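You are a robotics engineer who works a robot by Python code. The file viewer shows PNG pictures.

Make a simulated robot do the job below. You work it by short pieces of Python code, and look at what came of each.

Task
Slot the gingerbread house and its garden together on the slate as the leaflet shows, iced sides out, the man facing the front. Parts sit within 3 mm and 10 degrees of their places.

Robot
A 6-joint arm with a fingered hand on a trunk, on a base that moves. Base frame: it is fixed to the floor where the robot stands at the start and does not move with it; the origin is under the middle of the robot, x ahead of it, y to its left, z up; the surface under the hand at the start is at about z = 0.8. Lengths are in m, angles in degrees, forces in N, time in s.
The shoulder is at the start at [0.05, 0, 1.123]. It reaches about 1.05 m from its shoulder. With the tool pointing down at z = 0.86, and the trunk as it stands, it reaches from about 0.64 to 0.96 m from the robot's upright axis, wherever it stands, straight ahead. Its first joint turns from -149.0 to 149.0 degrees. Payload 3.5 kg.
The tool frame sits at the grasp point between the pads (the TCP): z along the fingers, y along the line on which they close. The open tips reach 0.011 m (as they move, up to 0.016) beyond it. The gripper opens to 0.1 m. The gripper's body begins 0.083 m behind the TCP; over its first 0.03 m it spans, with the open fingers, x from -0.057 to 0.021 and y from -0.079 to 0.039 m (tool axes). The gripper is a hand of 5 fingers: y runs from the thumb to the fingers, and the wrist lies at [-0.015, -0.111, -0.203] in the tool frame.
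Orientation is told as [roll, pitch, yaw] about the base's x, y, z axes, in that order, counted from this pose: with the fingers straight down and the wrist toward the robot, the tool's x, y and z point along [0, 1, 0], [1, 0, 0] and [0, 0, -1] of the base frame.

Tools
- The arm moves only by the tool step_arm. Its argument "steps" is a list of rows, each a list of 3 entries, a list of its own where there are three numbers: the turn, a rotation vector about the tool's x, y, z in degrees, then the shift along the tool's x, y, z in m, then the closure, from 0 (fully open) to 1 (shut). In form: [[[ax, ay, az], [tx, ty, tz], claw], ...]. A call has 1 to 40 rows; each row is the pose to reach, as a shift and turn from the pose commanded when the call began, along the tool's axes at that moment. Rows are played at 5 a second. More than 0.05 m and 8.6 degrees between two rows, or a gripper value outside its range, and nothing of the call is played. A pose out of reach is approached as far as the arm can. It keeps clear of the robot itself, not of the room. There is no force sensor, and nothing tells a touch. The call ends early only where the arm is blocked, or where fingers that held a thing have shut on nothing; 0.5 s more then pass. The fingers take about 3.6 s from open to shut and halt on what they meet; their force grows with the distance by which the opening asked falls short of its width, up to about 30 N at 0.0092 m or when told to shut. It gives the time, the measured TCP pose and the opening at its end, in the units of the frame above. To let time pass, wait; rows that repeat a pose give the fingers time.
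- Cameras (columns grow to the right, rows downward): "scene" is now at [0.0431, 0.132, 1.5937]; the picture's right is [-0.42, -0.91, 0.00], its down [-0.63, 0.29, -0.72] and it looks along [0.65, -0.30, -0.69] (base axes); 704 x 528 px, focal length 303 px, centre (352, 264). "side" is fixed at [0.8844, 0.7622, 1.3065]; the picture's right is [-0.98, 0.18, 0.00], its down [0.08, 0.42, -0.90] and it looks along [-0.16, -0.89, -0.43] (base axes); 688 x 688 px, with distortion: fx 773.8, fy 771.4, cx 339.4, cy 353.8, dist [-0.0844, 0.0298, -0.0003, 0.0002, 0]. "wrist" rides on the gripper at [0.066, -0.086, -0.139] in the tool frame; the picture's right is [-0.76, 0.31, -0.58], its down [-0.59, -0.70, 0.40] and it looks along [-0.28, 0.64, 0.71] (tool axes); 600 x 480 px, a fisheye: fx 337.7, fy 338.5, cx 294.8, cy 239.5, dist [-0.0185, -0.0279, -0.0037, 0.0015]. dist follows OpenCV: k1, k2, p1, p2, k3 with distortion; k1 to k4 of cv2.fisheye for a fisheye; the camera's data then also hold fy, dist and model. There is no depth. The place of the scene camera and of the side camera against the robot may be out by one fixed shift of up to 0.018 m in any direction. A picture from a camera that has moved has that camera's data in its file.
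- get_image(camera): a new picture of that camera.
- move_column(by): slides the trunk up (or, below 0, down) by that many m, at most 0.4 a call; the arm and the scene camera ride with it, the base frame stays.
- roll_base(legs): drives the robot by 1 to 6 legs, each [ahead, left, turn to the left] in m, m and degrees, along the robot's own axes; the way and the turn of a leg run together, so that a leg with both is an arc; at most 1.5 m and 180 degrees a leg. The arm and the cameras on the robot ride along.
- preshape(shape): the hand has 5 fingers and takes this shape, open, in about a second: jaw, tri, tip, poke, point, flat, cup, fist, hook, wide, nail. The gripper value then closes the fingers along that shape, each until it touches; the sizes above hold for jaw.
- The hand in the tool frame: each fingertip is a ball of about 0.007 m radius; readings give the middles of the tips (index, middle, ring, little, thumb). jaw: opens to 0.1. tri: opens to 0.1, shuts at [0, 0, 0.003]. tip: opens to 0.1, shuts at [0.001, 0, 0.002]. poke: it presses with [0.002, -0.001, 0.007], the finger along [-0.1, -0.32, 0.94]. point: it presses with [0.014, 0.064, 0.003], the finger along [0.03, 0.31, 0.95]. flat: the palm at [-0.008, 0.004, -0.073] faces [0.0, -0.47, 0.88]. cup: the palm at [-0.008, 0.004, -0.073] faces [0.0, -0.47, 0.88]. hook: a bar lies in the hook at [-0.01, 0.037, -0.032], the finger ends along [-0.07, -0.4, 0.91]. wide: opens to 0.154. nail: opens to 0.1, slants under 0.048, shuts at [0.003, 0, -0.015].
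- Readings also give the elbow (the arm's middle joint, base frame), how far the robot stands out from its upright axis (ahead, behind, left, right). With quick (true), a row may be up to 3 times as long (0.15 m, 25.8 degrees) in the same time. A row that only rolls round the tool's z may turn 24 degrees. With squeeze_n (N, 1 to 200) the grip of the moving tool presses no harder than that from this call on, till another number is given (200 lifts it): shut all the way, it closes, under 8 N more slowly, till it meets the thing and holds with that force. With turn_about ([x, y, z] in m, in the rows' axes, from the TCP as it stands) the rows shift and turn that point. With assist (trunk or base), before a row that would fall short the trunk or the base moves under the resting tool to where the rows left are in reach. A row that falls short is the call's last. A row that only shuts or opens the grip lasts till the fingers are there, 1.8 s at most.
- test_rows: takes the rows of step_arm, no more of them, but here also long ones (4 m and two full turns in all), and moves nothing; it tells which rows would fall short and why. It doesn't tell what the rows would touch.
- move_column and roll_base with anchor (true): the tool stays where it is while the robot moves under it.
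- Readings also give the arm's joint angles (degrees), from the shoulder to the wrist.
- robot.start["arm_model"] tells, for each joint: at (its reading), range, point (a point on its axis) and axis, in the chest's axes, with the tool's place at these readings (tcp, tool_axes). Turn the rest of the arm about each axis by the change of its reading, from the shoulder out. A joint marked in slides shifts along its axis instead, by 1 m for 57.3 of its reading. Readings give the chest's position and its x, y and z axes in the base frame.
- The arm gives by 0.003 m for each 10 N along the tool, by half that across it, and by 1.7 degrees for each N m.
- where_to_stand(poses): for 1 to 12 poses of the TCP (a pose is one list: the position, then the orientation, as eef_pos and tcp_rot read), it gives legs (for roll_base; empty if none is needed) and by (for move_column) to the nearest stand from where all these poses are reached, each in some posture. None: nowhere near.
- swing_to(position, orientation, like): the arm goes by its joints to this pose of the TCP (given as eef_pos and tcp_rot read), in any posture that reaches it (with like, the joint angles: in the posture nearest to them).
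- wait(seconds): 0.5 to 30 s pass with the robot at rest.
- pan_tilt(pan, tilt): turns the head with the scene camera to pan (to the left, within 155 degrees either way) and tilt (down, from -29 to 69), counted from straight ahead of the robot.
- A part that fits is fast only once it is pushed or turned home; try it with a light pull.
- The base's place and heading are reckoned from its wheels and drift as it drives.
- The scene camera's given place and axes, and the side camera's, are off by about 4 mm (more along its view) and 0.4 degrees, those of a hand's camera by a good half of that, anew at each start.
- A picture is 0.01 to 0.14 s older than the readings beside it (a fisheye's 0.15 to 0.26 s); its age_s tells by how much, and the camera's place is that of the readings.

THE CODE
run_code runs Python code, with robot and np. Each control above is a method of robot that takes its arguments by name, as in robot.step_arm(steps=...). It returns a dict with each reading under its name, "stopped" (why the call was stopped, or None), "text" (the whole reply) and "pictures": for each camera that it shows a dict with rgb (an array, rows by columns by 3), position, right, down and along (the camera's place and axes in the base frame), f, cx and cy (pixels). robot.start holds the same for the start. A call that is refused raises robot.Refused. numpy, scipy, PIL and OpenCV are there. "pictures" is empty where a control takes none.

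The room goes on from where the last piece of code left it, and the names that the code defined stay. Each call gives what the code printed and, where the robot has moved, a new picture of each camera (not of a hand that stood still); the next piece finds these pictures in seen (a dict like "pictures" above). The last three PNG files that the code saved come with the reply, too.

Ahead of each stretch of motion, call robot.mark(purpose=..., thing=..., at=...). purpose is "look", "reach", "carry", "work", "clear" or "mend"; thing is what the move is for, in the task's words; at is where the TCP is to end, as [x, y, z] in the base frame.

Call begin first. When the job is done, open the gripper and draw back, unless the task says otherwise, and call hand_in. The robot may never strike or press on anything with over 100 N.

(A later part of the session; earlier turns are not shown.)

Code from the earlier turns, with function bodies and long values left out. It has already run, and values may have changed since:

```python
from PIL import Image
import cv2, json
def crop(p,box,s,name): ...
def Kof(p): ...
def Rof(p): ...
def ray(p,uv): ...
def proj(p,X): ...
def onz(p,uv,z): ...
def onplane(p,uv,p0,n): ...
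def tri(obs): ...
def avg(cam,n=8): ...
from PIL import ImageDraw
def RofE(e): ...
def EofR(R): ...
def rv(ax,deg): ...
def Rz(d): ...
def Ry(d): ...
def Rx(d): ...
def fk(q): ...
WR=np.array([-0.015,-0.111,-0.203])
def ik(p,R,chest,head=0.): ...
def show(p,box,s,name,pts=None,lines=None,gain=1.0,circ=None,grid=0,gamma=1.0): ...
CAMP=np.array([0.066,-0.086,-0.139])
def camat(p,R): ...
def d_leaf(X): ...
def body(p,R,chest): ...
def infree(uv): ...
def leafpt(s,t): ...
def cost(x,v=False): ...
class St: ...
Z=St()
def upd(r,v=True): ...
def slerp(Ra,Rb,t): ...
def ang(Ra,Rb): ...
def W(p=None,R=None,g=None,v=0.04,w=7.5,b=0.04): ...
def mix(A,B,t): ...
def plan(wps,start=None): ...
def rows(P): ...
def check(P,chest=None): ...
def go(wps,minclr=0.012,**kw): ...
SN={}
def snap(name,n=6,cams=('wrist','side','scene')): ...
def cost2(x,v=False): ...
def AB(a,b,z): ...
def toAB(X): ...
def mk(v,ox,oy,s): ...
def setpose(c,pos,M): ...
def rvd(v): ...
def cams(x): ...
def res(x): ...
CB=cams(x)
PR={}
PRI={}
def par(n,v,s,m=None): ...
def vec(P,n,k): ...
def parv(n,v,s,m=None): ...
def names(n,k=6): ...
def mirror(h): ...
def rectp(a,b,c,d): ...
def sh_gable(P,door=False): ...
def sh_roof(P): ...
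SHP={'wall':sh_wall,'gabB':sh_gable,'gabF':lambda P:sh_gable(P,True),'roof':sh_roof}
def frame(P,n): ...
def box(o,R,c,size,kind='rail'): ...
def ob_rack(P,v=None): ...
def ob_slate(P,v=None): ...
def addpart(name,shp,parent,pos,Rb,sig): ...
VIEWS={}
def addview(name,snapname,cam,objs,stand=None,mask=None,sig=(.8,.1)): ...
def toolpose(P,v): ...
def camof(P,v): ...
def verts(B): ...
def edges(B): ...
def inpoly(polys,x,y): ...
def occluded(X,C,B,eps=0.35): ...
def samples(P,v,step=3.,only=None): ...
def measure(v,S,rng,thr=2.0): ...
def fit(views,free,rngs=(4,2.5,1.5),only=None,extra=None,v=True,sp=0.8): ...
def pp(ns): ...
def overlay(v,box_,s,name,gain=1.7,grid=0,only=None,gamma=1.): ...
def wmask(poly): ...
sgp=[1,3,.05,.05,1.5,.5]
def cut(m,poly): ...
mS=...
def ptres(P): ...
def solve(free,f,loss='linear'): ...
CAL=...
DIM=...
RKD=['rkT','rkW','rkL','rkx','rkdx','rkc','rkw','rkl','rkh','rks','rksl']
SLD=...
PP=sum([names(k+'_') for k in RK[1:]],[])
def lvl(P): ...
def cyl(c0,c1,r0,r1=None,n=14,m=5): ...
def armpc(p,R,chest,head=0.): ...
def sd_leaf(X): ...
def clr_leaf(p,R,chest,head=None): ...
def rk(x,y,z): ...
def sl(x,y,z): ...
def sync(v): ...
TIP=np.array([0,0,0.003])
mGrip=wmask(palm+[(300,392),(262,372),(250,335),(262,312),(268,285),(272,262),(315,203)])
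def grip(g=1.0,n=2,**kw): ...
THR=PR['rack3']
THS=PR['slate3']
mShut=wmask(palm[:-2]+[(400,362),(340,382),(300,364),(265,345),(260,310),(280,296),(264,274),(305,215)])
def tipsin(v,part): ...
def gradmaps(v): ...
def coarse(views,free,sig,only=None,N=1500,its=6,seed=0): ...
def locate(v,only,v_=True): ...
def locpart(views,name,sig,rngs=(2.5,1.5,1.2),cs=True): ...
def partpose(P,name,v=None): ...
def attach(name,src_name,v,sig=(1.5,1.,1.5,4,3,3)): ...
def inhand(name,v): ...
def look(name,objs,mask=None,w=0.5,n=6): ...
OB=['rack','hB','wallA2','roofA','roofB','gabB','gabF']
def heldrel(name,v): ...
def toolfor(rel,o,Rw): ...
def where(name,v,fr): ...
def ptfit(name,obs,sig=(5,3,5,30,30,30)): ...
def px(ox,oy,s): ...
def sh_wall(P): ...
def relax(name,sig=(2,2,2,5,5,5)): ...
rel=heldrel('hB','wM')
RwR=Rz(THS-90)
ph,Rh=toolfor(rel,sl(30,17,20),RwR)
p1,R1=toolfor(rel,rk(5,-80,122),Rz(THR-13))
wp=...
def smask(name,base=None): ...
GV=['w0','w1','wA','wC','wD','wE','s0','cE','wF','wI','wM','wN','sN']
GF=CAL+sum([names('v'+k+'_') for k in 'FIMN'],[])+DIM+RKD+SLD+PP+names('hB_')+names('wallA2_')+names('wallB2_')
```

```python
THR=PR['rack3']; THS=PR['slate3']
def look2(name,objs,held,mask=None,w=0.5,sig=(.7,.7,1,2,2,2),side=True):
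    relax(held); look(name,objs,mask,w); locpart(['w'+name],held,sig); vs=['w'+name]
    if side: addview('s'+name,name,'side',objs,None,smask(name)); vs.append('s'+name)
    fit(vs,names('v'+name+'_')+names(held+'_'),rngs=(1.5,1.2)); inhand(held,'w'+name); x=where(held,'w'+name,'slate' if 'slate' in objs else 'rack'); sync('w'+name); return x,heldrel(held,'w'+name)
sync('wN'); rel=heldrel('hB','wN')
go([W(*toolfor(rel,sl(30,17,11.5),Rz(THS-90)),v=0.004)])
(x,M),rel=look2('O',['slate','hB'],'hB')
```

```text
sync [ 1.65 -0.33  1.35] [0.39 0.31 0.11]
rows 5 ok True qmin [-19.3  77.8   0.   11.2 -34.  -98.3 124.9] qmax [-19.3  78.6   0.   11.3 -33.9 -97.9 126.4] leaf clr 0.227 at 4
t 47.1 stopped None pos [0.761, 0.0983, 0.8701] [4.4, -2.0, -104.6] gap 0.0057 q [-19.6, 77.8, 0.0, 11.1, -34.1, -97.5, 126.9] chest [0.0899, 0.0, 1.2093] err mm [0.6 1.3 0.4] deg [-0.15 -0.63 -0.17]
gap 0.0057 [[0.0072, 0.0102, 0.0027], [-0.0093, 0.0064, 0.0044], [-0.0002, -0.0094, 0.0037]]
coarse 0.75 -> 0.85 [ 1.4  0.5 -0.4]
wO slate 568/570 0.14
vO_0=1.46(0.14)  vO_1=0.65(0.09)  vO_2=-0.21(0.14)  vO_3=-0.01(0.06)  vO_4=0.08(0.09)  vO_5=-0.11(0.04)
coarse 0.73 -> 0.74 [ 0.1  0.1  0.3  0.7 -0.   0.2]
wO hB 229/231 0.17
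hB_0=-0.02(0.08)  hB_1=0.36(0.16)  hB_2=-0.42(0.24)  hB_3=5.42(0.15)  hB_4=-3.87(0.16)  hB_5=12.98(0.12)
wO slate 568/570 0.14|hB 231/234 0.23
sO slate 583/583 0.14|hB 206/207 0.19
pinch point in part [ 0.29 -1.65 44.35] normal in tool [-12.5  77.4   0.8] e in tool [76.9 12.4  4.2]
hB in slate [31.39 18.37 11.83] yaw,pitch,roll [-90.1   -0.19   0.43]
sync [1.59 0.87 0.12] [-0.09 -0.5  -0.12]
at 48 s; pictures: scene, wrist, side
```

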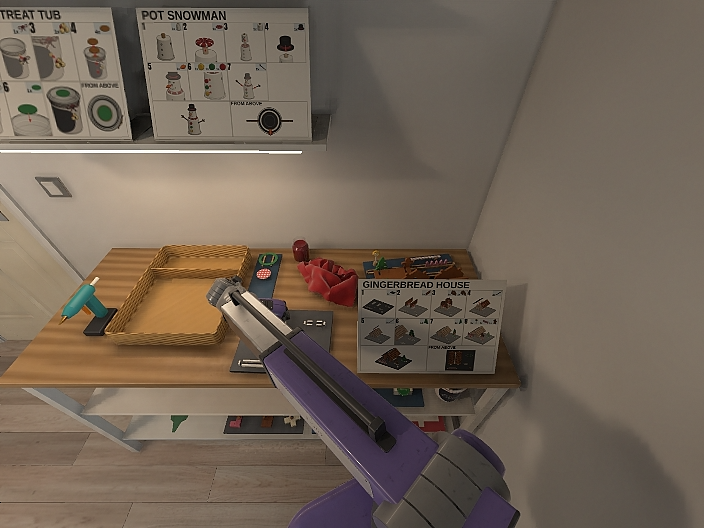

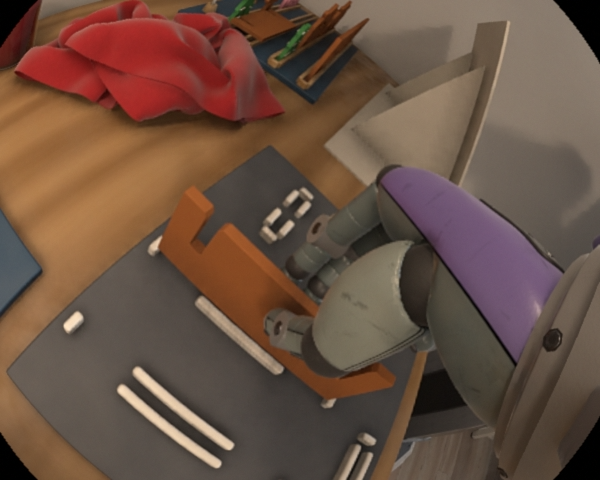

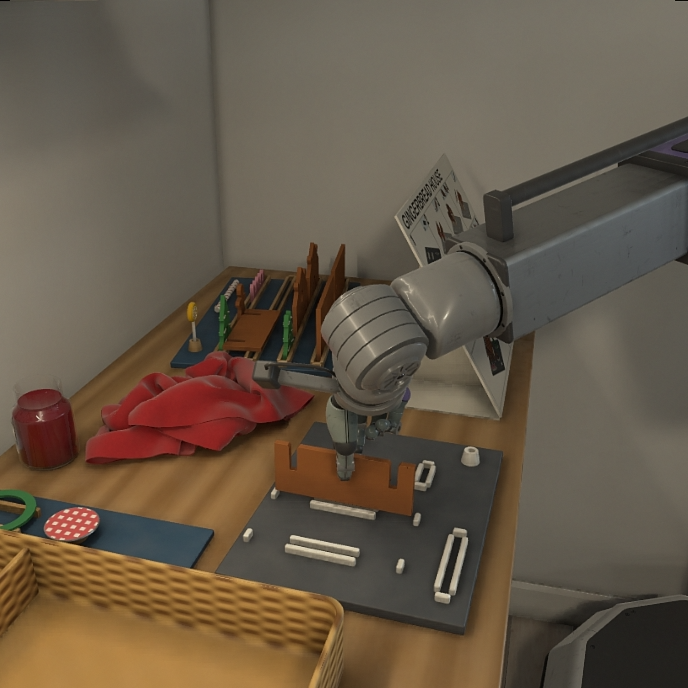

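```python
def nudge(d,fr='slate',v=0.003,**kw): return go([W(Z.p+frame(PR,fr)[1]@np.array(d,float)/1000,v=v)],**kw)
nudge([30-x[0],17-x[1],9.5-x[2]])
(x,M),rel=look2('P',['slate','hB'],'hB')
```

```text
rows 2 ok True qmin [-19.4  77.6   0.   11.2 -34.  -97.6 126.9] qmax [-19.4  77.7   0.   11.2 -34.  -97.5 127. ] leaf clr 0.227 at 1
t 48.4 stopped None pos [0.7593, 0.0975, 0.8666] [4.4, -2.0, -104.5] gap 0.0057 q [-19.5, 77.5, 0.0, 11.0, -34.1, -97.2, 127.0] chest [0.0899, 0.0, 1.2093] err mm [-0.8  0.3 -0.8] deg [-0.06 -0.13  0.04]
gap 0.0057 [[0.0072, 0.0102, 0.0027], [-0.0093, 0.0064, 0.0044], [-0.0002, -0.0094, 0.0037]]
coarse 0.82 -> 0.86 [ 0.8 -0.1 -0. ]
wP slate 572/575 0.16
vP_0=1.01(0.14)  vP_1=-0.08(0.09)  vP_2=0.28(0.14)  vP_3=0.02(0.06)  vP_4=0.10(0.09)  vP_5=-0.09(0.04)
coarse 0.72 -> 0.74 [-0.  -0.   0.4  0.9  0.1  0. ]
wP hB 228/231 0.16
hB_0=-0.02(0.08)  hB_1=0.32(0.16)  hB_2=-0.47(0.24)  hB_3=5.40(0.14)  hB_4=-3.82(0.16)  hB_5=12.96(0.13)
wP slate 571/574 0.16|hB 229/233 0.21
sP slate 579/579 0.14|hB 204/206 0.24
pinch point in part [ 0.2  -1.64 44.59] normal in tool [-12.6  77.4   1. ] e in tool [76.8 12.5  4.1]
hB in slate [30.25 16.87  8.7 ] yaw,pitch,roll [-90.14   0.02   0.44]
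sync [ 0.13 -0.3  -0.56] [-0.02  0.01  0.  ]
at 49 s; pictures: scene, wrist, side
```

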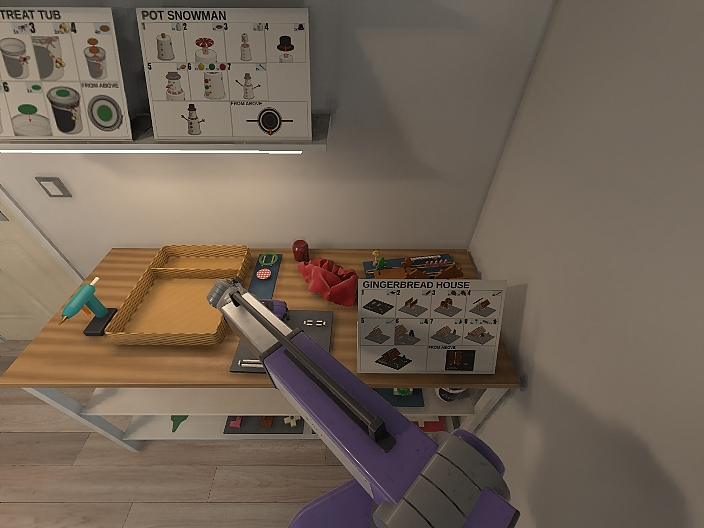

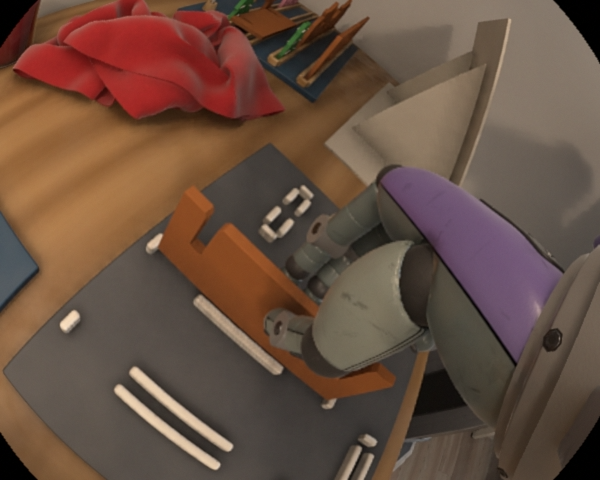

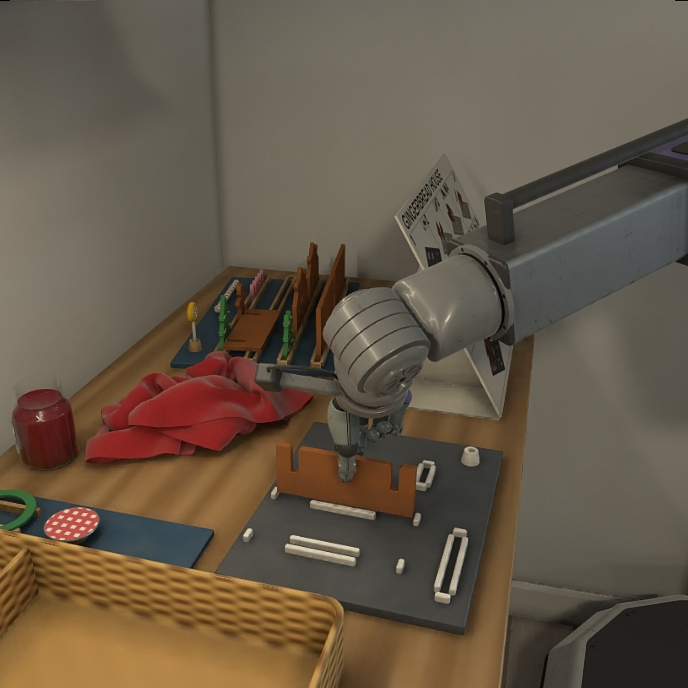

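```python
nudge([-0.2,0,-8.7])
(x,M),rel=look2('Q',['slate','hB'],'hB',w=0)
overlay('sQ',(250,410,440,550),6,'b.png',1.4)
```

```text
rows 6 ok True qmin [-19.4  76.8   0.   11.2 -34.  -97.4 127. ] qmax [-19.4  77.5   0.   11.3 -33.9 -96.8 127.4] leaf clr 0.227 at 0
t 50.3 stopped None pos [0.7589, 0.0977, 0.8583] [4.4, -2.0, -104.5] gap 0.0057 q [-19.5, 76.9, 0.0, 11.1, -34.0, -96.7, 127.4] chest [0.0898, 0.0, 1.2093] err mm [-1.1  0.7  0.1] deg [-0.04 -0.14  0.04]
gap 0.0057 [[0.0072, 0.0102, 0.0027], [-0.0093, 0.0064, 0.0044], [-0.0002, -0.0094, 0.0037]]
coarse 0.81 -> 0.86 [ 0.6 -0.7  0.7]
wQ slate 585/586 0.15
vQ_0=0.71(0.12)  vQ_1=-0.52(0.08)  vQ_2=0.93(0.13)  vQ_3=-0.05(0.06)  vQ_4=0.08(0.08)  vQ_5=-0.09(0.04)
coarse 0.71 -> 0.71 [ 0.1  0.   0.1  0.1 -0.3  0. ]
wQ hB 194/200 0.11
hB_0=0.03(0.08)  hB_1=0.40(0.17)  hB_2=-0.35(0.25)  hB_3=5.45(0.16)  hB_4=-4.22(0.18)  hB_5=13.03(0.13)
wQ slate 581/583 0.16|hB 194/200 0.12
sQ slate 574/574 0.14|hB 174/178 0.33
pinch point in part [ 0.03 -1.81 44.87] normal in tool [-12.8  77.2   1.2] e in tool [76.5 12.6  4.7]
hB in slate [29.38 16.79  0.69] yaw,pitch,roll [-90.33   0.1   -0.26]
sync [-0.25  0.16  0.98] [-0.    0.12 -0.01]
at 50 s; pictures: scene, wrist, side, b.png
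```

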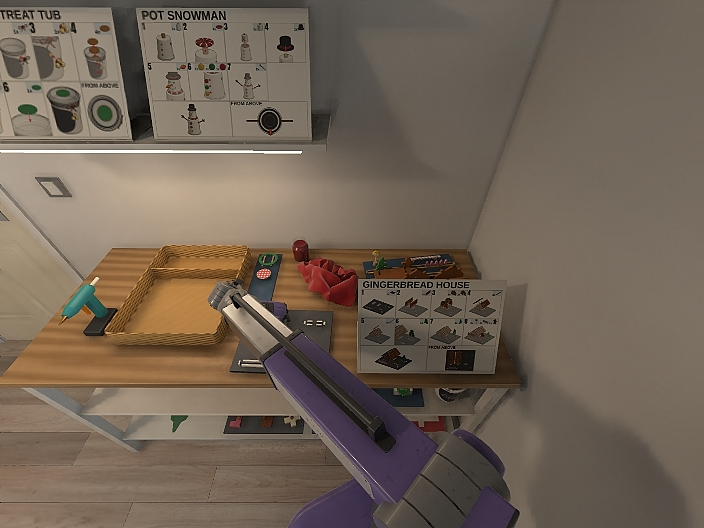

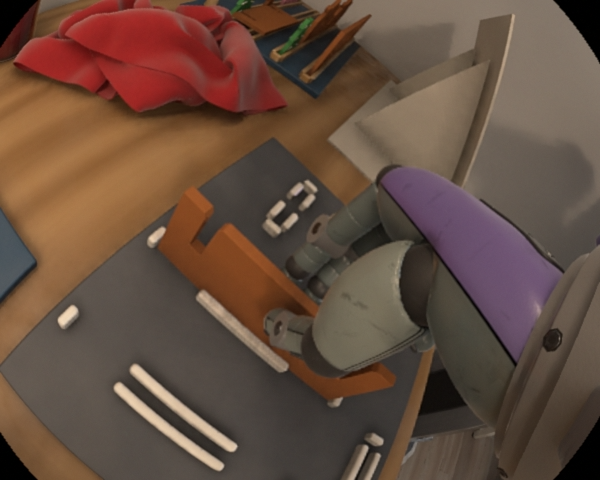

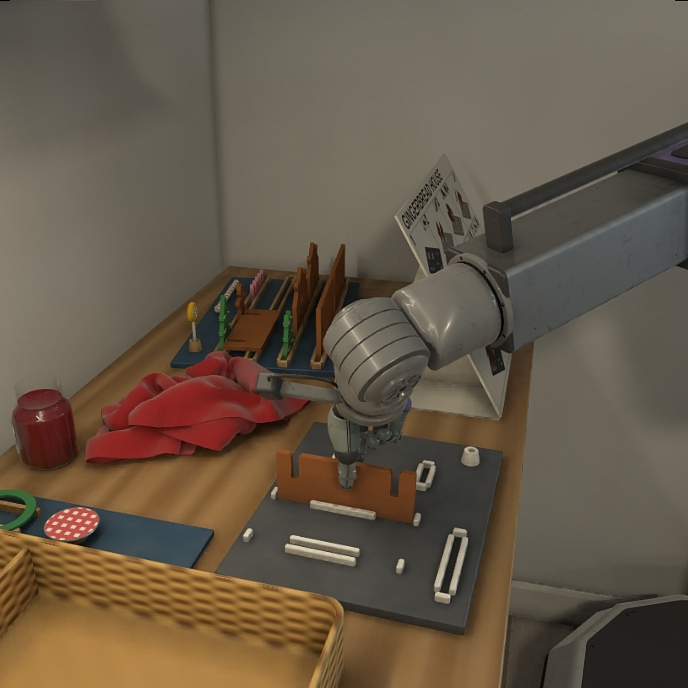

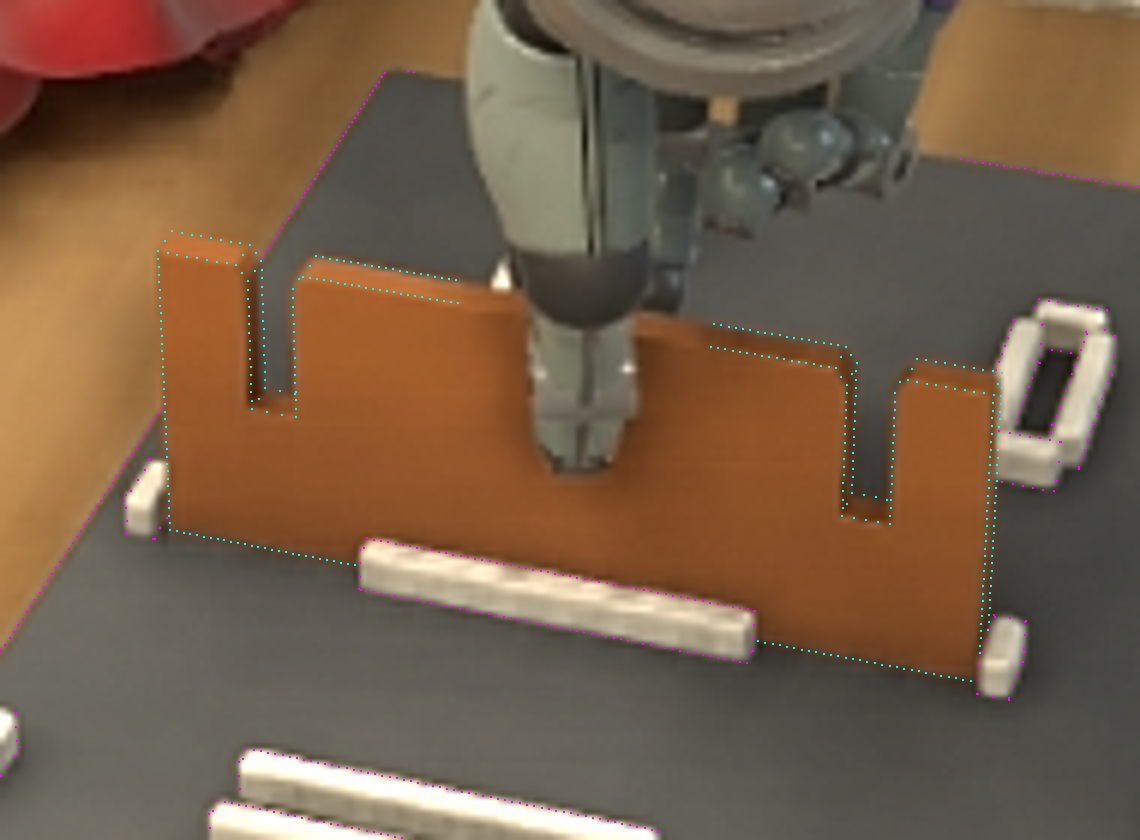

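```python
robot.mark(purpose='clear',thing='side wall',at=(Z.p+[0,0,0.06]).tolist())
r=grip(0.74,1)
snap('R',6)
def scam(d): c=d['scene']; h=vec(PR,'scene',6); return setpose(c,c['position']+h[:3]/1000,Rof(c)@rvd(h[3:]))
show(SN['0']['scene'],(0,330,240,440),5.5,'a.png',gain=1.3,grid=10)
show(SN['R']['scene'],(0,330,260,460),5.2,'b.png',gain=1.3,grid=10)
show(SN['B']['wrist'],(0,230,360,480),3.8,'c.png',gain=2.2,grid=20)
```

```text
t 52.0 stopped None pos [0.7588, 0.0978, 0.858] [4.4, -2.0, -104.5] gap 0.0262 q [-19.6, 76.8, 0.0, 11.1, -34.0, -96.7, 127.4] chest [0.0898, 0.0, 1.2093] err mm [-1.   0.6 -1.2] deg [-0.04 -0.26  0.05]
[[0.0098, 0.0224, 0.0045], [-0.0091, 0.0197, 0.004], [-0.0232, -0.0172, -0.0411], [-0.0325, -0.0158, -0.049], [-0.0002, -0.0217, 0.0032]]
at 52 s; pictures: scene, wrist, side, a.png, b.png, c.png
```

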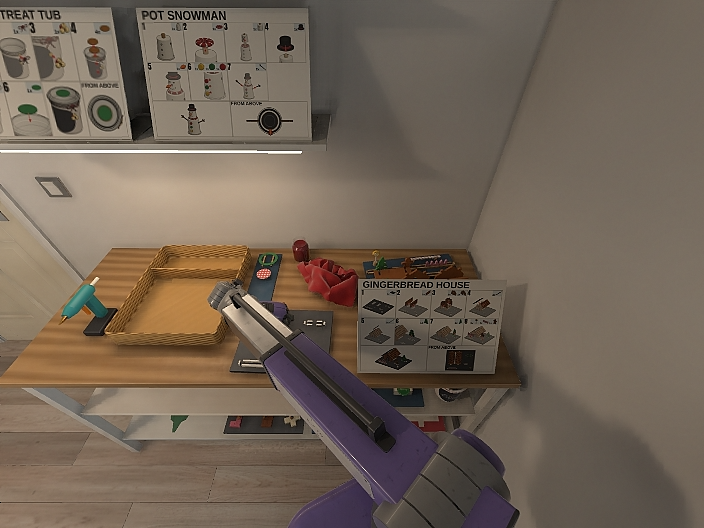

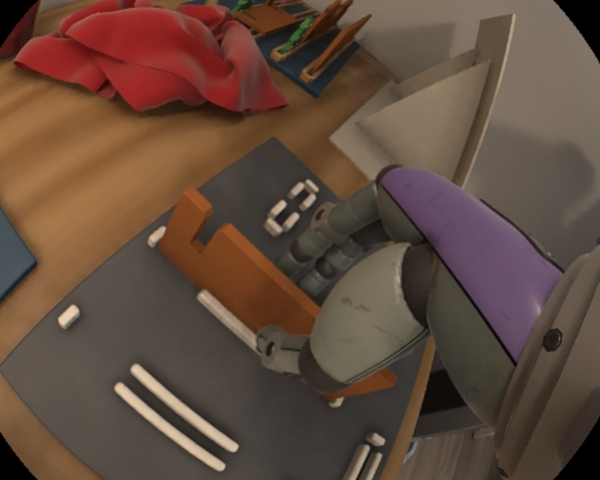

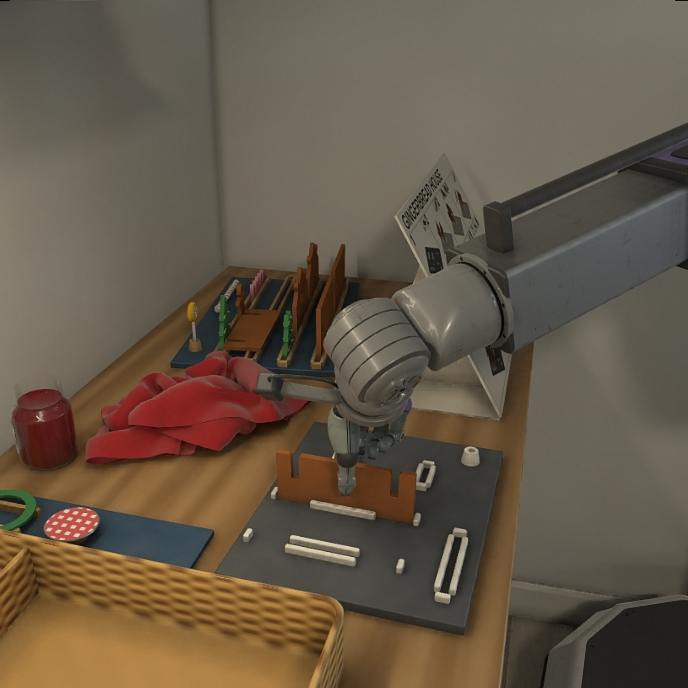

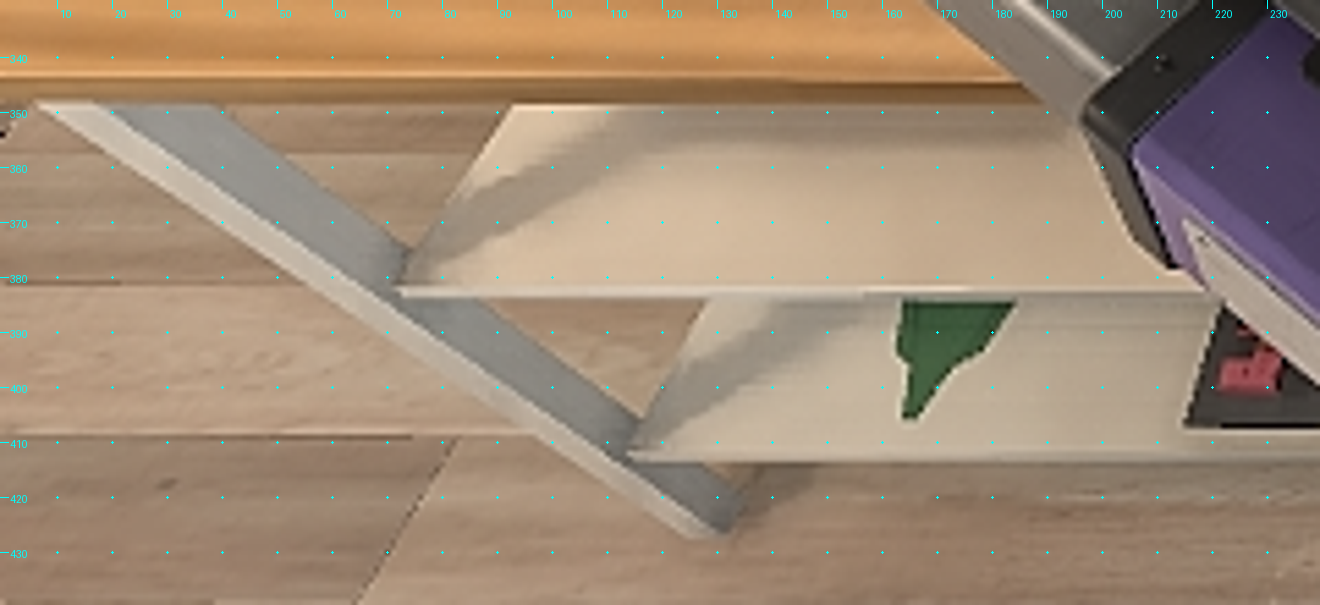

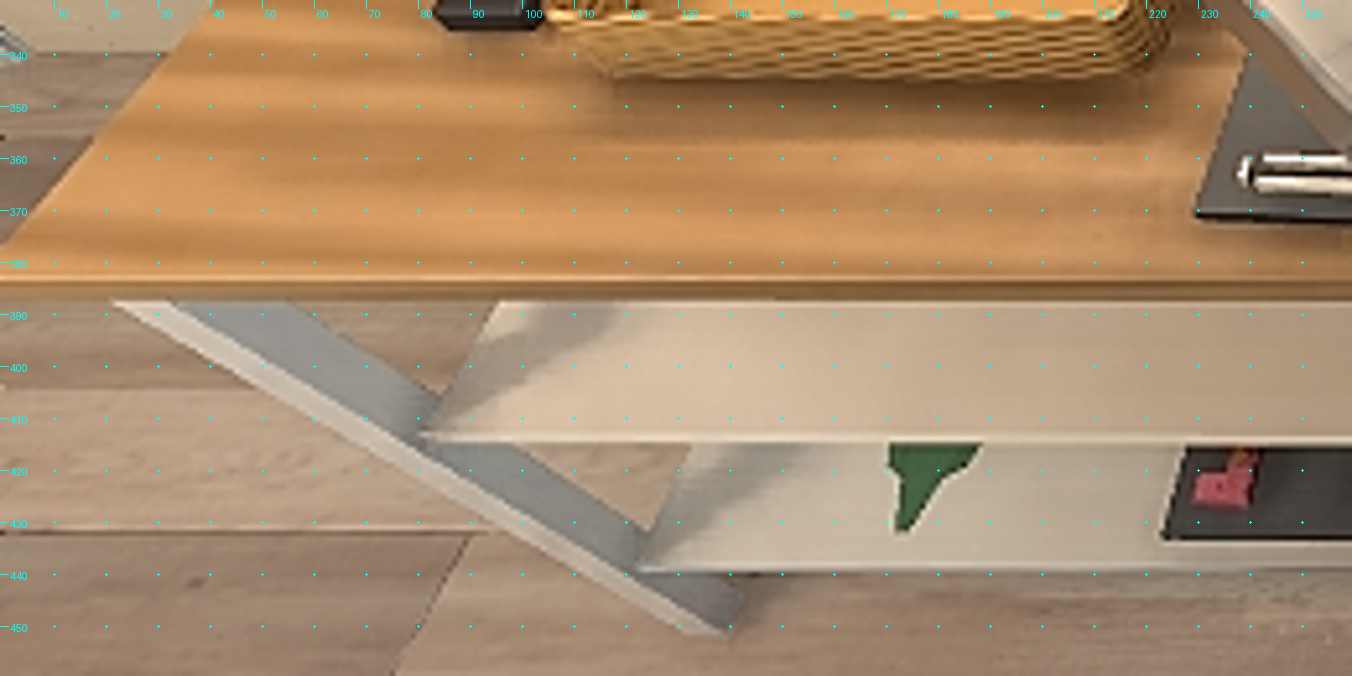

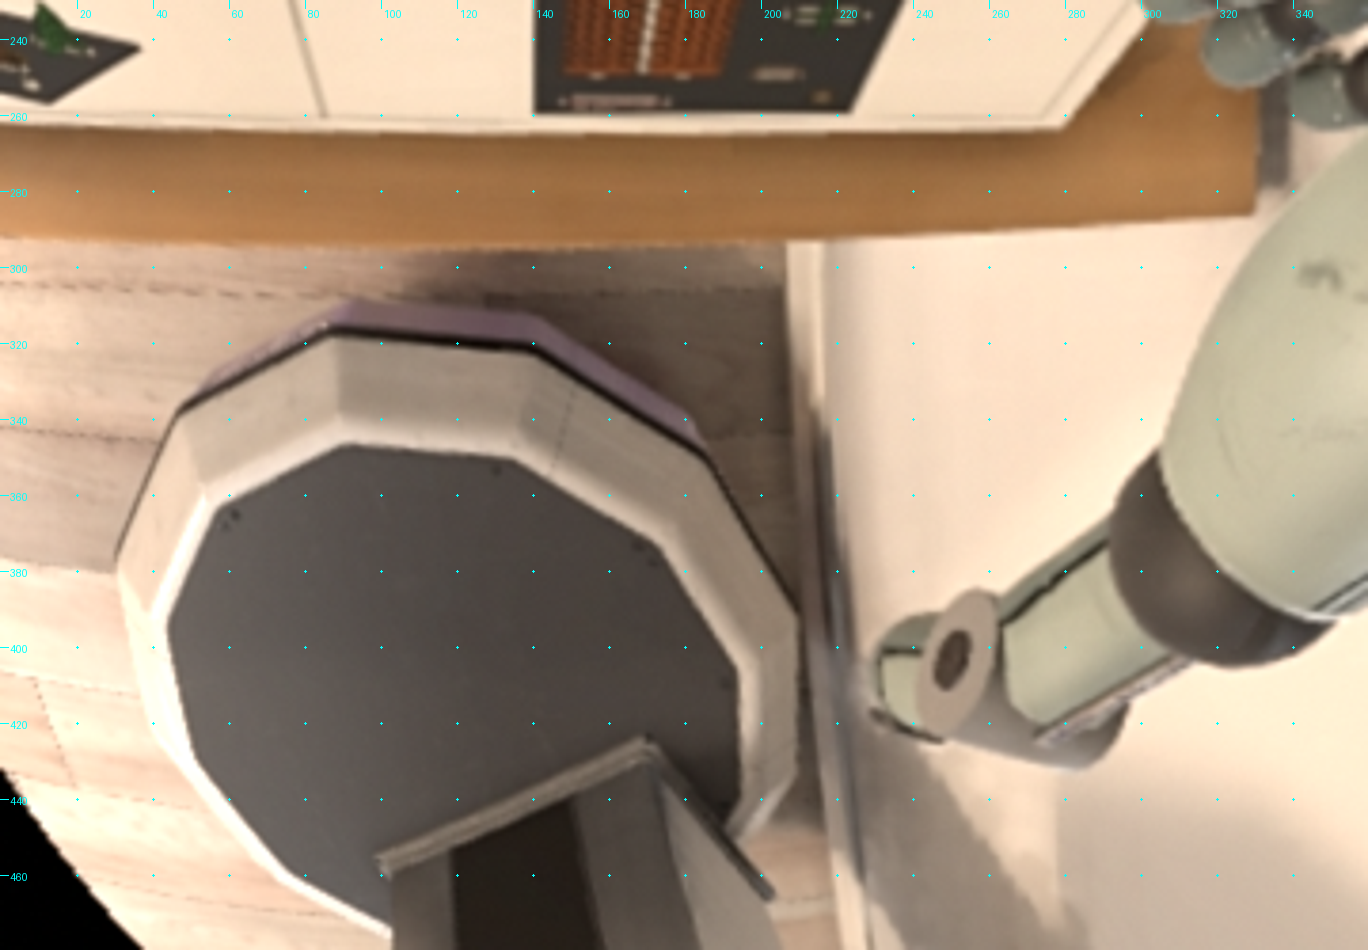

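```python
c0,cR=scam(SN['0']),scam(SN['R']); u0=px(0,330,5.5); uR=px(0,330,5.2)
f0=toAB(onz(c0,[u0(727,539)],0)); fR=toAB(onz(cR,[uR(728,635)],0)); print('leg foot',f0,fR)
bl=fR[0,1]
for nm,a,b in (('low',u0(624,453),uR(637,567)),('mid',u0(397,286),uR(418,433))):
    print(nm,toAB(onplane(c0,[a],AB(0,bl,0),AB(0,1,0))),toAB(onplane(cR,[b],AB(0,bl,0),AB(0,1,0))))
ZT=(PR['slate2']-10)/1000
print('table edge scene',toAB(onz(cR,[uR(100,279),uR(700,279),uR(1300,279)],ZT)))
uB=px(0,230,3.8); print('table edge wristB',toAB(onz(CB['wB'],[uB(50,238),uB(700,245),uB(1254,214)],ZT)))
print('table edge side',toAB(onz(camof(PR,'s0'),[(501,670),(513,560),(523,450)],ZT)))
print('basket foot',toAB(onz(cR,[uR(620,78),uR(1130,80)],ZT)), 'slate corner',toAB(sl(-120,150,0)),toAB(sl(120,150,0)))
X,e=tri([(camof(PR,'s0'),(336,606)),(cR,np.array([217,333.]))]); print('basket rim',toAB(X),e)
for ca,cb,hd in ((0.165,0.05,0),(0.17,0.05,0),(0.165,0.05,-25),(0.17,0.0,0)):
    ch=AB(ca,cb,1.21)
    for yw in (0,7,13):
        for b in (0,2,4.6):
            R=RofE([0,b,THR+180+yw]); p=rk(17.5,84,14)-R@TIP; print(ca,cb,hd,yw,b,np.round(ik(p,R,ch,hd),1),round(clr_leaf(p,R,ch,hd)*1000))
```

```text
leg foot [[0.486 1.206 0.   ]] [[0.4879 1.205  0.    ]]
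low [[0.4942 1.205  0.1784]] [[0.4962 1.205  0.172 ]]
mid [[0.4983 1.205  0.473 ]] [[0.4965 1.205  0.479 ]]
table edge scene [[0.4656 1.169  0.8006]
 [0.4674 0.8229 0.8006]
 [0.4692 0.4761 0.8006]]
table edge wristB [[ 0.471   0.0315  0.8006]
 [ 0.4719 -0.1642  0.8006]
 [ 0.4741 -0.3408  0.8006]]
table edge side [[0.4688 0.5783 0.8006]
 [0.4689 0.4339 0.8006]
 [0.4706 0.2232 0.8006]]
basket foot [[0.598  0.942  0.8006]
 [0.5984 0.6165 0.8006]] slate corner [0.5044 0.5472 0.8106] [0.7443 0.5393 0.8106]
basket rim [0.6063 0.6004 0.8592] [array([0.1, 0.1]), array([ 0., -0.])]
0.165 0.05 0 0 0 [  27.1   77.2    0.    19.5   -6.9 -113.6  168.8] 5
0.165 0.05 0 0 2 [  27.2   77.3    0.    19.1   -6.5 -111.8  168.9] 7
0.165 0.05 0 0 4.6 [  27.4   77.5    0.    18.5   -6.1 -109.4  168.9] 8
0.165 0.05 0 7 0 [  26.2   77.1    0.    19.2  -10.7 -112.6  162.5] 5
0.165 0.05 0 7 2 [  26.4   77.3    0.    18.8  -10.2 -110.8  162.5] 6
0.165 0.05 0 7 4.6 [  26.6   77.4    0.    18.2   -9.5 -108.5  162.6] 7
0.165 0.05 0 13 0 [  25.5   77.     0.    18.9  -13.9 -111.4  157.1] 5
0.165 0.05 0 13 2 [  25.7   77.2    0.    18.5  -13.2 -109.7  157.1] 6
0.165 0.05 0 13 4.6 [  25.9   77.4    0.    18.   -12.3 -107.4  157.2] 7
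0.17 0.05 0 0 0 [  27.1   77.1    0.    19.2   -6.9 -113.5  168.8] 6
0.17 0.05 0 0 2 [  27.2   77.3    0.    18.8   -6.5 -111.7  168.9] 7
0.17 0.05 0 0 4.6 [  27.4   77.4    0.    18.2   -6.1 -109.3  168.9] 8
0.17 0.05 0 7 0 [  26.2   77.     0.    19.   -10.7 -112.5  162.5] 5
0.17 0.05 0 7 2 [  26.4   77.2    0.    18.5  -10.2 -110.7  162.5] 6
0.17 0.05 0 7 4.6 [  26.6   77.4    0.    17.9   -9.5 -108.4  162.6] 8
0.17 0.05 0 13 0 [  25.5   77.     0.    18.7  -13.9 -111.4  157.1] 5
0.17 0.05 0 13 2 [  25.7   77.1    0.    18.2  -13.2 -109.6  157.2] 6
0.17 0.05 0 13 4.6 [  25.9   77.3    0.    17.7  -12.3 -107.3  157.2] 8
0.165 0.05 -25 0 0 [   0.6   77.1    0.    19.3   -5.9 -113.7  170.4] 6
0.165 0.05 -25 0 2 [   0.7   77.3    0.    18.8   -5.6 -111.8  170.5] 7
0.165 0.05 -25 0 4.6 [   0.8   77.4    0.    18.2   -5.2 -109.4  170.5] 8
0.165 0.05 -25 7 0 [  -0.3   77.1    0.    19.    -9.8 -112.8  164. ] 6
0.165 0.05 -25 7 2 [  -0.2   77.2    0.    18.6   -9.3 -111.   164.1] 6
0.165 0.05 -25 7 4.6 [   0.    77.4    0.    18.    -8.6 -108.6  164.1] 8
0.165 0.05 -25 13 0 [  -1.1   77.     0.    18.7  -13.  -111.7  158.7] 5
0.165 0.05 -25 13 2 [  -0.9   77.1    0.    18.3  -12.3 -110.   158.7] 6
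0.165 0.05 -25 13 4.6 [  -0.6   77.3    0.    17.7  -11.5 -107.7  158.7] 7
0.17 0.0 0 0 0 [  23.5   77.1    0.    19.2   -4.5 -113.9  172.6] 6
0.17 0.0 0 0 2 [  23.6   77.3    0.    18.8   -4.3 -112.   172.7] 7
0.17 0.0 0 0 4.6 [  23.7   77.4    0.    18.2   -4.  -109.6  172.7] 8
0.17 0.0 0 7 0 [  22.6   77.1    0.    19.    -8.4 -113.1  166.2] 5
0.17 0.0 0 7 2 [  22.7   77.2    0.    18.5   -8.  -111.3  166.3] 6
0.17 0.0 0 7 4.6 [  22.9   77.4    0.    18.    -7.5 -108.9  166.3] 8
0.17 0.0 0 13 0 [  21.8   77.     0.    18.7  -11.7 -112.2  160.8] 4
0.17 0.0 0 13 2 [  22.    77.1    0.    18.3  -11.1 -110.4  160.9] 5
0.17 0.0 0 13 4.6 [  22.2   77.3    0.    17.7  -10.3 -108.1  160.9] 7
at 52 s; pictures: none, as the robot has not moved
```

```python
def rectify(v,x,y0,y1,z0,z1,s=9,gain=2.2,fr='rack'):
    o,R=frame(PR,fr); Y,Zz=np.meshgrid(np.arange(y1,y0,-1/s),np.arange(z1,z0,-1/s)); X=np.c_[np.full(Y.size,x),Y.ravel(),Zz.ravel()]@R.T+o
    uv=proj(camof(PR,v),X/1000).reshape(*Y.shape,2).astype(np.float32)
    im=Image.fromarray(np.clip(cv2.remap(VIEWS[v]['im'],uv[...,0],uv[...,1],cv2.INTER_CUBIC)*gain,0,255).astype(np.uint8)); d=ImageDraw.Draw(im)
    for y in range(int(np.ceil(y0/10))*10,int(y1)+1,10):
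        d.text(((y1-y)*s,0),str(y),fill=(255,255,0))
        for z in range(int(np.ceil(z0/10))*10,int(z1)+1,10): d.ellipse([(y1-y)*s-1,(z1-z)*s-1,(y1-y)*s+1,(z1-z)*s+1],fill=(255,255,0)); d.text((0,(z1-z)*s),str(z),fill=(255,255,0))
    return im
def hcat(ims,name):
    W_=sum(i.width for i in ims); o=Image.new('RGB',(W_,max(i.height for i in ims))); x=0
    for i in ims: o.paste(i,(x,0)); x+=i.width
    o.save(name)
hcat([rectify('wF',51.5,85,165,0,95),rectify('wI',51.5,-15,55,0,95)],'a.png')
hcat([rectify('wE',-48.5,85,165,0,80),rectify('wA',-48.5,85,165,0,80)],'b.png')
hcat([rectify('wC',51.5,-160,-45,0,50,7),rectify('wI',51.5,-100,-45,0,50,7)],'c.png')
```

```text
at 52 s; pictures: a.png, b.png, c.png
```

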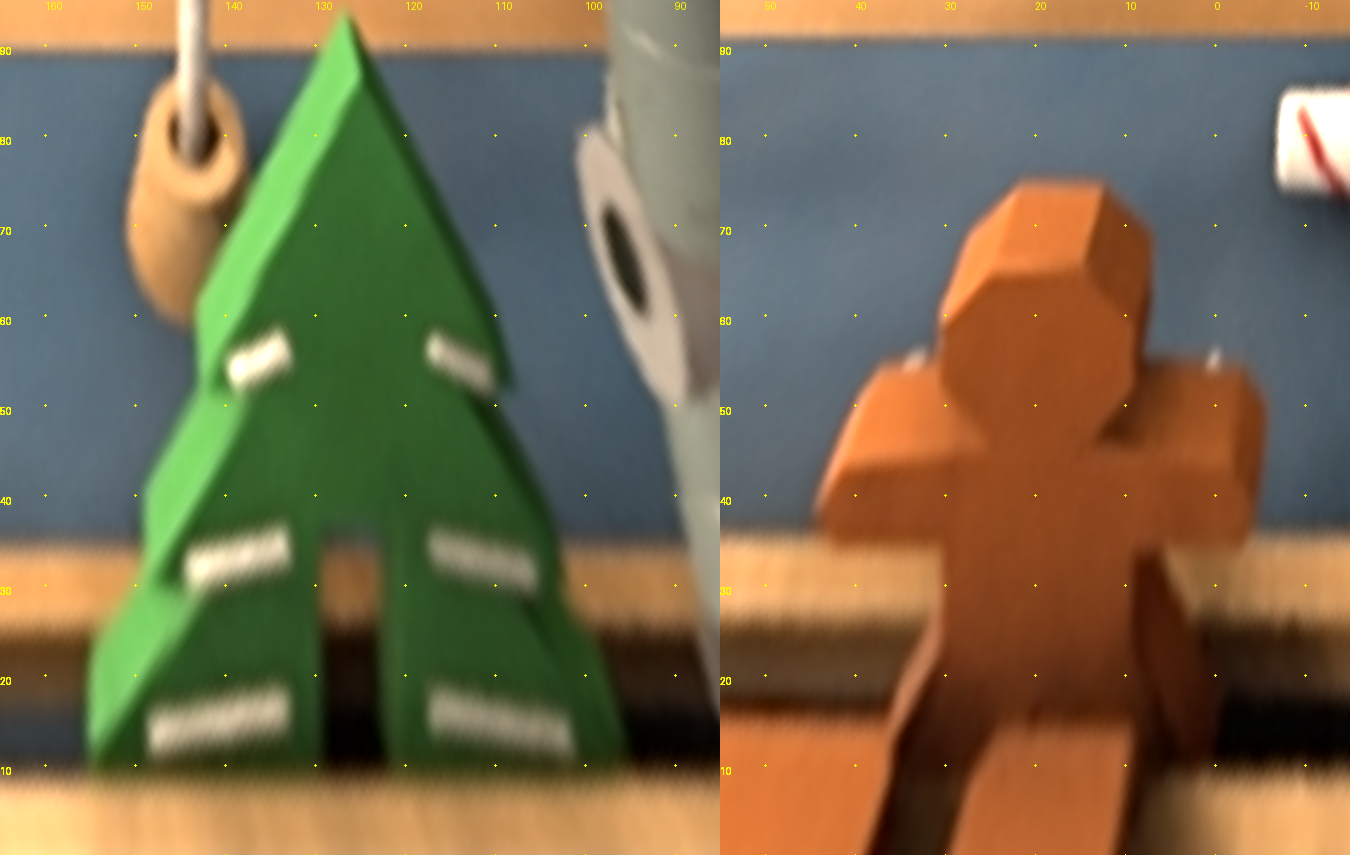

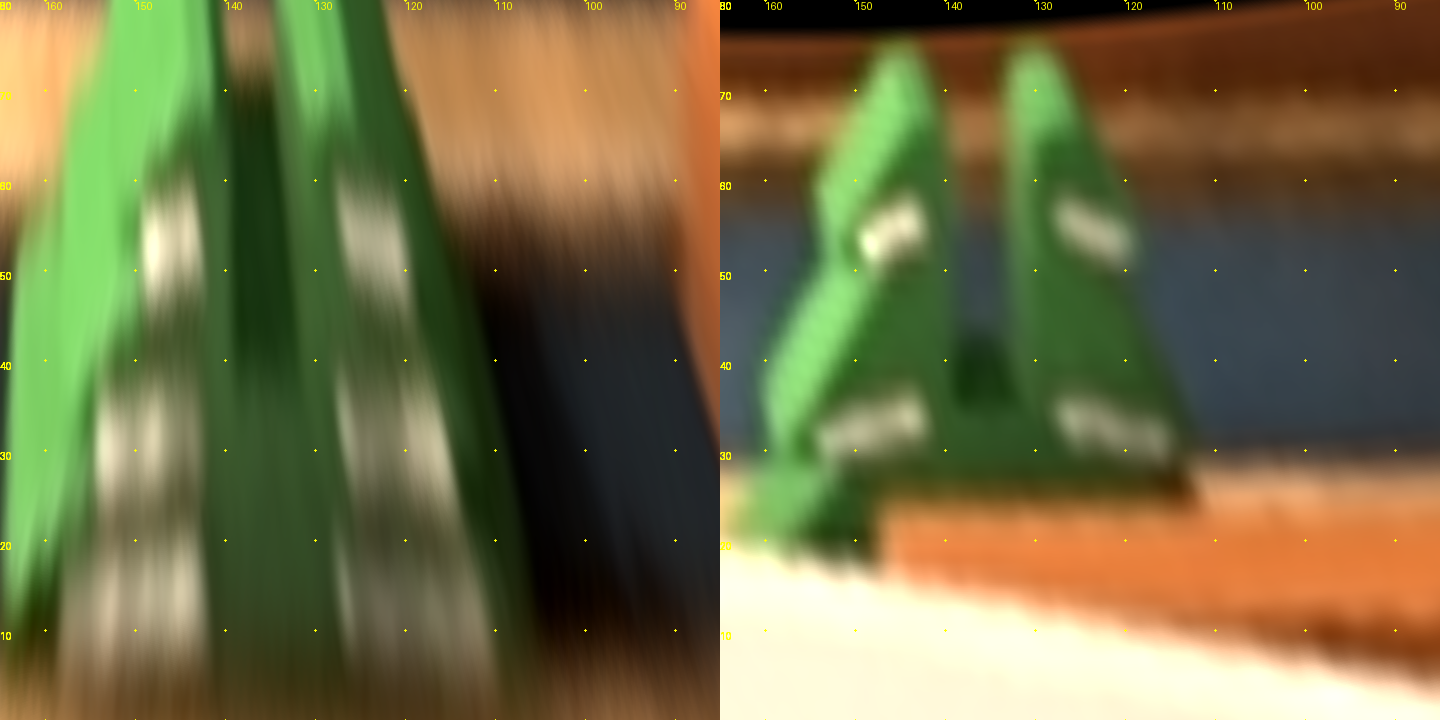

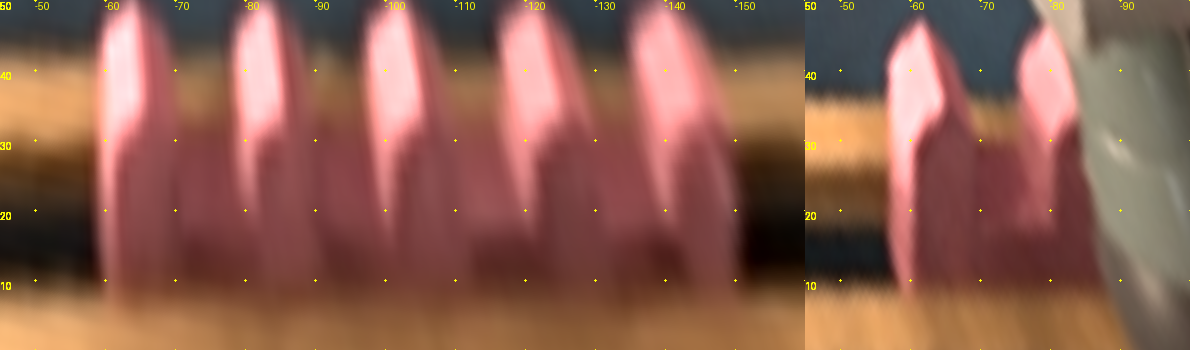

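```python
def sh_treeB(P): return [mirror([(0,36),(4.2,36),(4.2,3),(6.2,0),(30,0),(30,8),(19,29),(24,29),(13.5,51),(17,51),(0,86)])]
def sh_treeA(P): return [mirror([(30,0),(30,8),(19,29),(24,29),(13.5,51),(17,51),(8.5,68),(6.5,68),(4.2,63),(4.2,36)])]
def sh_man(P): return [mirror([(0,12),(4,0),(19,0),(19,6),(10.5,22),(10.5,34),(22,34),(24,39),(22,44),(6,45),(10.5,50),(10.5,59),(4.5,65)])]
def sh_fence(P):
    h=[(45,0)]
    for c in (40.5,20.25): h+=([(c+4.5,18)] if c<40 else [])+[(c+4.5,30),(c,35),(c-4.5,30),(c-4.5,18)]
    return [mirror(h+[(4.5,18),(4.5,30),(0,35)])]
SHP.update(treeA=sh_treeA,treeB=sh_treeB,man=sh_man,fence=sh_fence)
for n,pos in dict(treeA=(-45,135,0),treeB=(55,125,0),man=(55,20,0),fence=(55,-105,0)).items(): addpart(n,n,'rack',pos,np.eye(3),sgp)
SM=['treeA','treeB','man','fence']
for v in ('w1','wA','wC','wD','wE','wF','wI','wM','s0'): VIEWS[v]['objs']=VIEWS[v]['objs']+SM
fit(['wA','wC','wD','wE','wF','wI','wM','s0'],sum([names(n+'_') for n in SM],[]),rngs=(2,1.5),only=SM)
for n in SM: pp(names(n+'_'))
addpart('WR','wall','slate',(29.5,17,0),Rz(-90),[1,1,.05,3,.05,1])
robot.mark(purpose='clear',thing='side wall',at=(Z.p+[0,0,0.09]).tolist())
go([W(Z.p+[0,0,0.09],v=0.025)])
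robot.mark(purpose='mend',thing='fallen side wall',at=(Z.p+[0.09,-0.0165,0]).tolist())
def roll(leg):
    c0=Z.chest.copy(); a0=np.array(Z.last['chest axes'])[0]
    r=robot.roll_base(legs=[leg] if np.ndim(leg)==1 else leg); a1=np.array(r['chest axes'])[0]; H=Rz(np.degrees(np.arctan2(a1[1],a1[0])-np.arctan2(a0[1],a0[0])))
    c1=np.array(r['chest position']); c1[2]=c0[2]; Z.p=c1+H@(Z.p-c0); Z.R=H@Z.R; upd(r); print(r['robot x, y, heading'],toAB(Z.chest)); return r
r=roll([0.089,-0.0165,0])
RK3=['rack','wallA2','roofA','roofB','gabB','gabF']+SM
look('S',['slate','WR']+RK3,mGrip)
addview('sS','S','side',['slate','WR'],None,smask('S')); locpart(['wS','sS'],'WR',[.5,.5,0,1,0,.5])
addview('cS','S','scene',['slate','WR'])
overlay('wS',(0,0,460,480),2.4,'a.png',1.3)
```

```text
wA treeA 51/52 0.49
wC treeA 4/5 0.96|treeB 9/10 0.62|man 73/77 0.35|fence 97/97 0.33
wD treeA 32/33 0.54|treeB 26/30 0.42|man 61/65 0.39|fence 88/94 0.42
wE treeA 99/102 0.51|treeB 116/124 0.47|man 34/41 0.39|fence 32/38 0.26
wF treeA 104/109 0.38|treeB 151/163 0.48|fence 2/3 0.50
wI treeB 88/91 0.44|man 142/146 0.48|fence 42/43 0.42
wM treeB 99/104 0.36|man 128/132 0.46|fence 11/11 0.74
s0 treeA 56/56 0.20|treeB 59/59 0.22|man 35/36 0.22|fence 45/47 0.25
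treeA_0=-44.70(0.16)  treeA_1=134.98(0.10)  treeA_2=-0.01(0.05)  treeA_3=0.01(0.05)  treeA_4=-0.22(0.17)  treeA_5=0.24(0.19)
treeB_0=54.75(0.14)  treeB_1=124.99(0.07)  treeB_2=0.01(0.05)  treeB_3=0.01(0.05)  treeB_4=0.51(0.14)  treeB_5=-0.57(0.21)
man_0=54.99(0.17)  man_1=19.93(0.08)  man_2=-0.01(0.05)  man_3=0.01(0.05)  man_4=-0.08(0.19)  man_5=0.14(0.23)
fence_0=54.40(0.29)  fence_1=-105.09(0.11)  fence_2=-0.01(0.05)  fence_3=0.00(0.05)  fence_4=0.93(0.62)  fence_5=0.20(0.16)
rows 6 ok True qmin [ -19.4   77.4    0.    10.5  -34.7 -103.3  122.9] qmax [-19.4  84.5   0.   11.2 -33.9 -97.4 127. ] leaf clr 0.227 at 1
t 53.7 stopped None pos [0.7576, 0.0978, 0.9494] [4.4, -2.0, -104.6] gap 0.0253 q [-19.6, 84.5, 0.0, 10.2, -34.7, -103.0, 123.1] chest [0.0898, 0.0, 1.2093] err mm [-2.2  0.6  0.2] deg [-0.04 -0.26 -0.05]
t 55.2 stopped None pos [0.8479, 0.0794, 0.948] [4.2, -2.1, -104.7] gap 0.0253 q [-19.6, 84.5, 0.0, 10.3, -34.7, -103.1, 123.0] chest [0.179, -0.0161, 1.2106] err mm [-1.3 -0.1 -1.2] deg [-0.09 -0.04 -0.02]
[0.1782, -0.0174, -0.0] [0.169  0.0611 1.2106]
gap 0.0253 [[0.0088, 0.0205, 0.0033], [-0.0091, 0.0197, 0.004], [-0.0002, -0.0217, 0.0032]]
coarse 0.72 -> 0.73 [-0.6  0.9 -0. ]
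wS slate 344/363 0.12|rack 380/444 0.29|roofA 64/72 0.33|roofB 32/39 0.42|gabB 79/79 0.57|gabF 57/61 0.41
vS_0=0.06(0.18)  vS_1=0.56(0.13)  vS_2=0.57(0.34)  vS_3=0.03(0.04)  vS_4=0.04(0.07)  vS_5=-0.07(0.02)
coarse 0.67 -> 0.68 [ 0.   0.1 -0.3 -0. ]
wS WR 103/109 0.23
sS WR 201/207 0.33
WR_0=29.60(0.10)  WR_1=16.79(0.16)  WR_2=0.02(0.05)  WR_3=-0.57(0.23)  WR_4=0.01(0.05)  WR_5=-0.12(0.11)
at 56 s; pictures: scene, wrist, side, a.png
```

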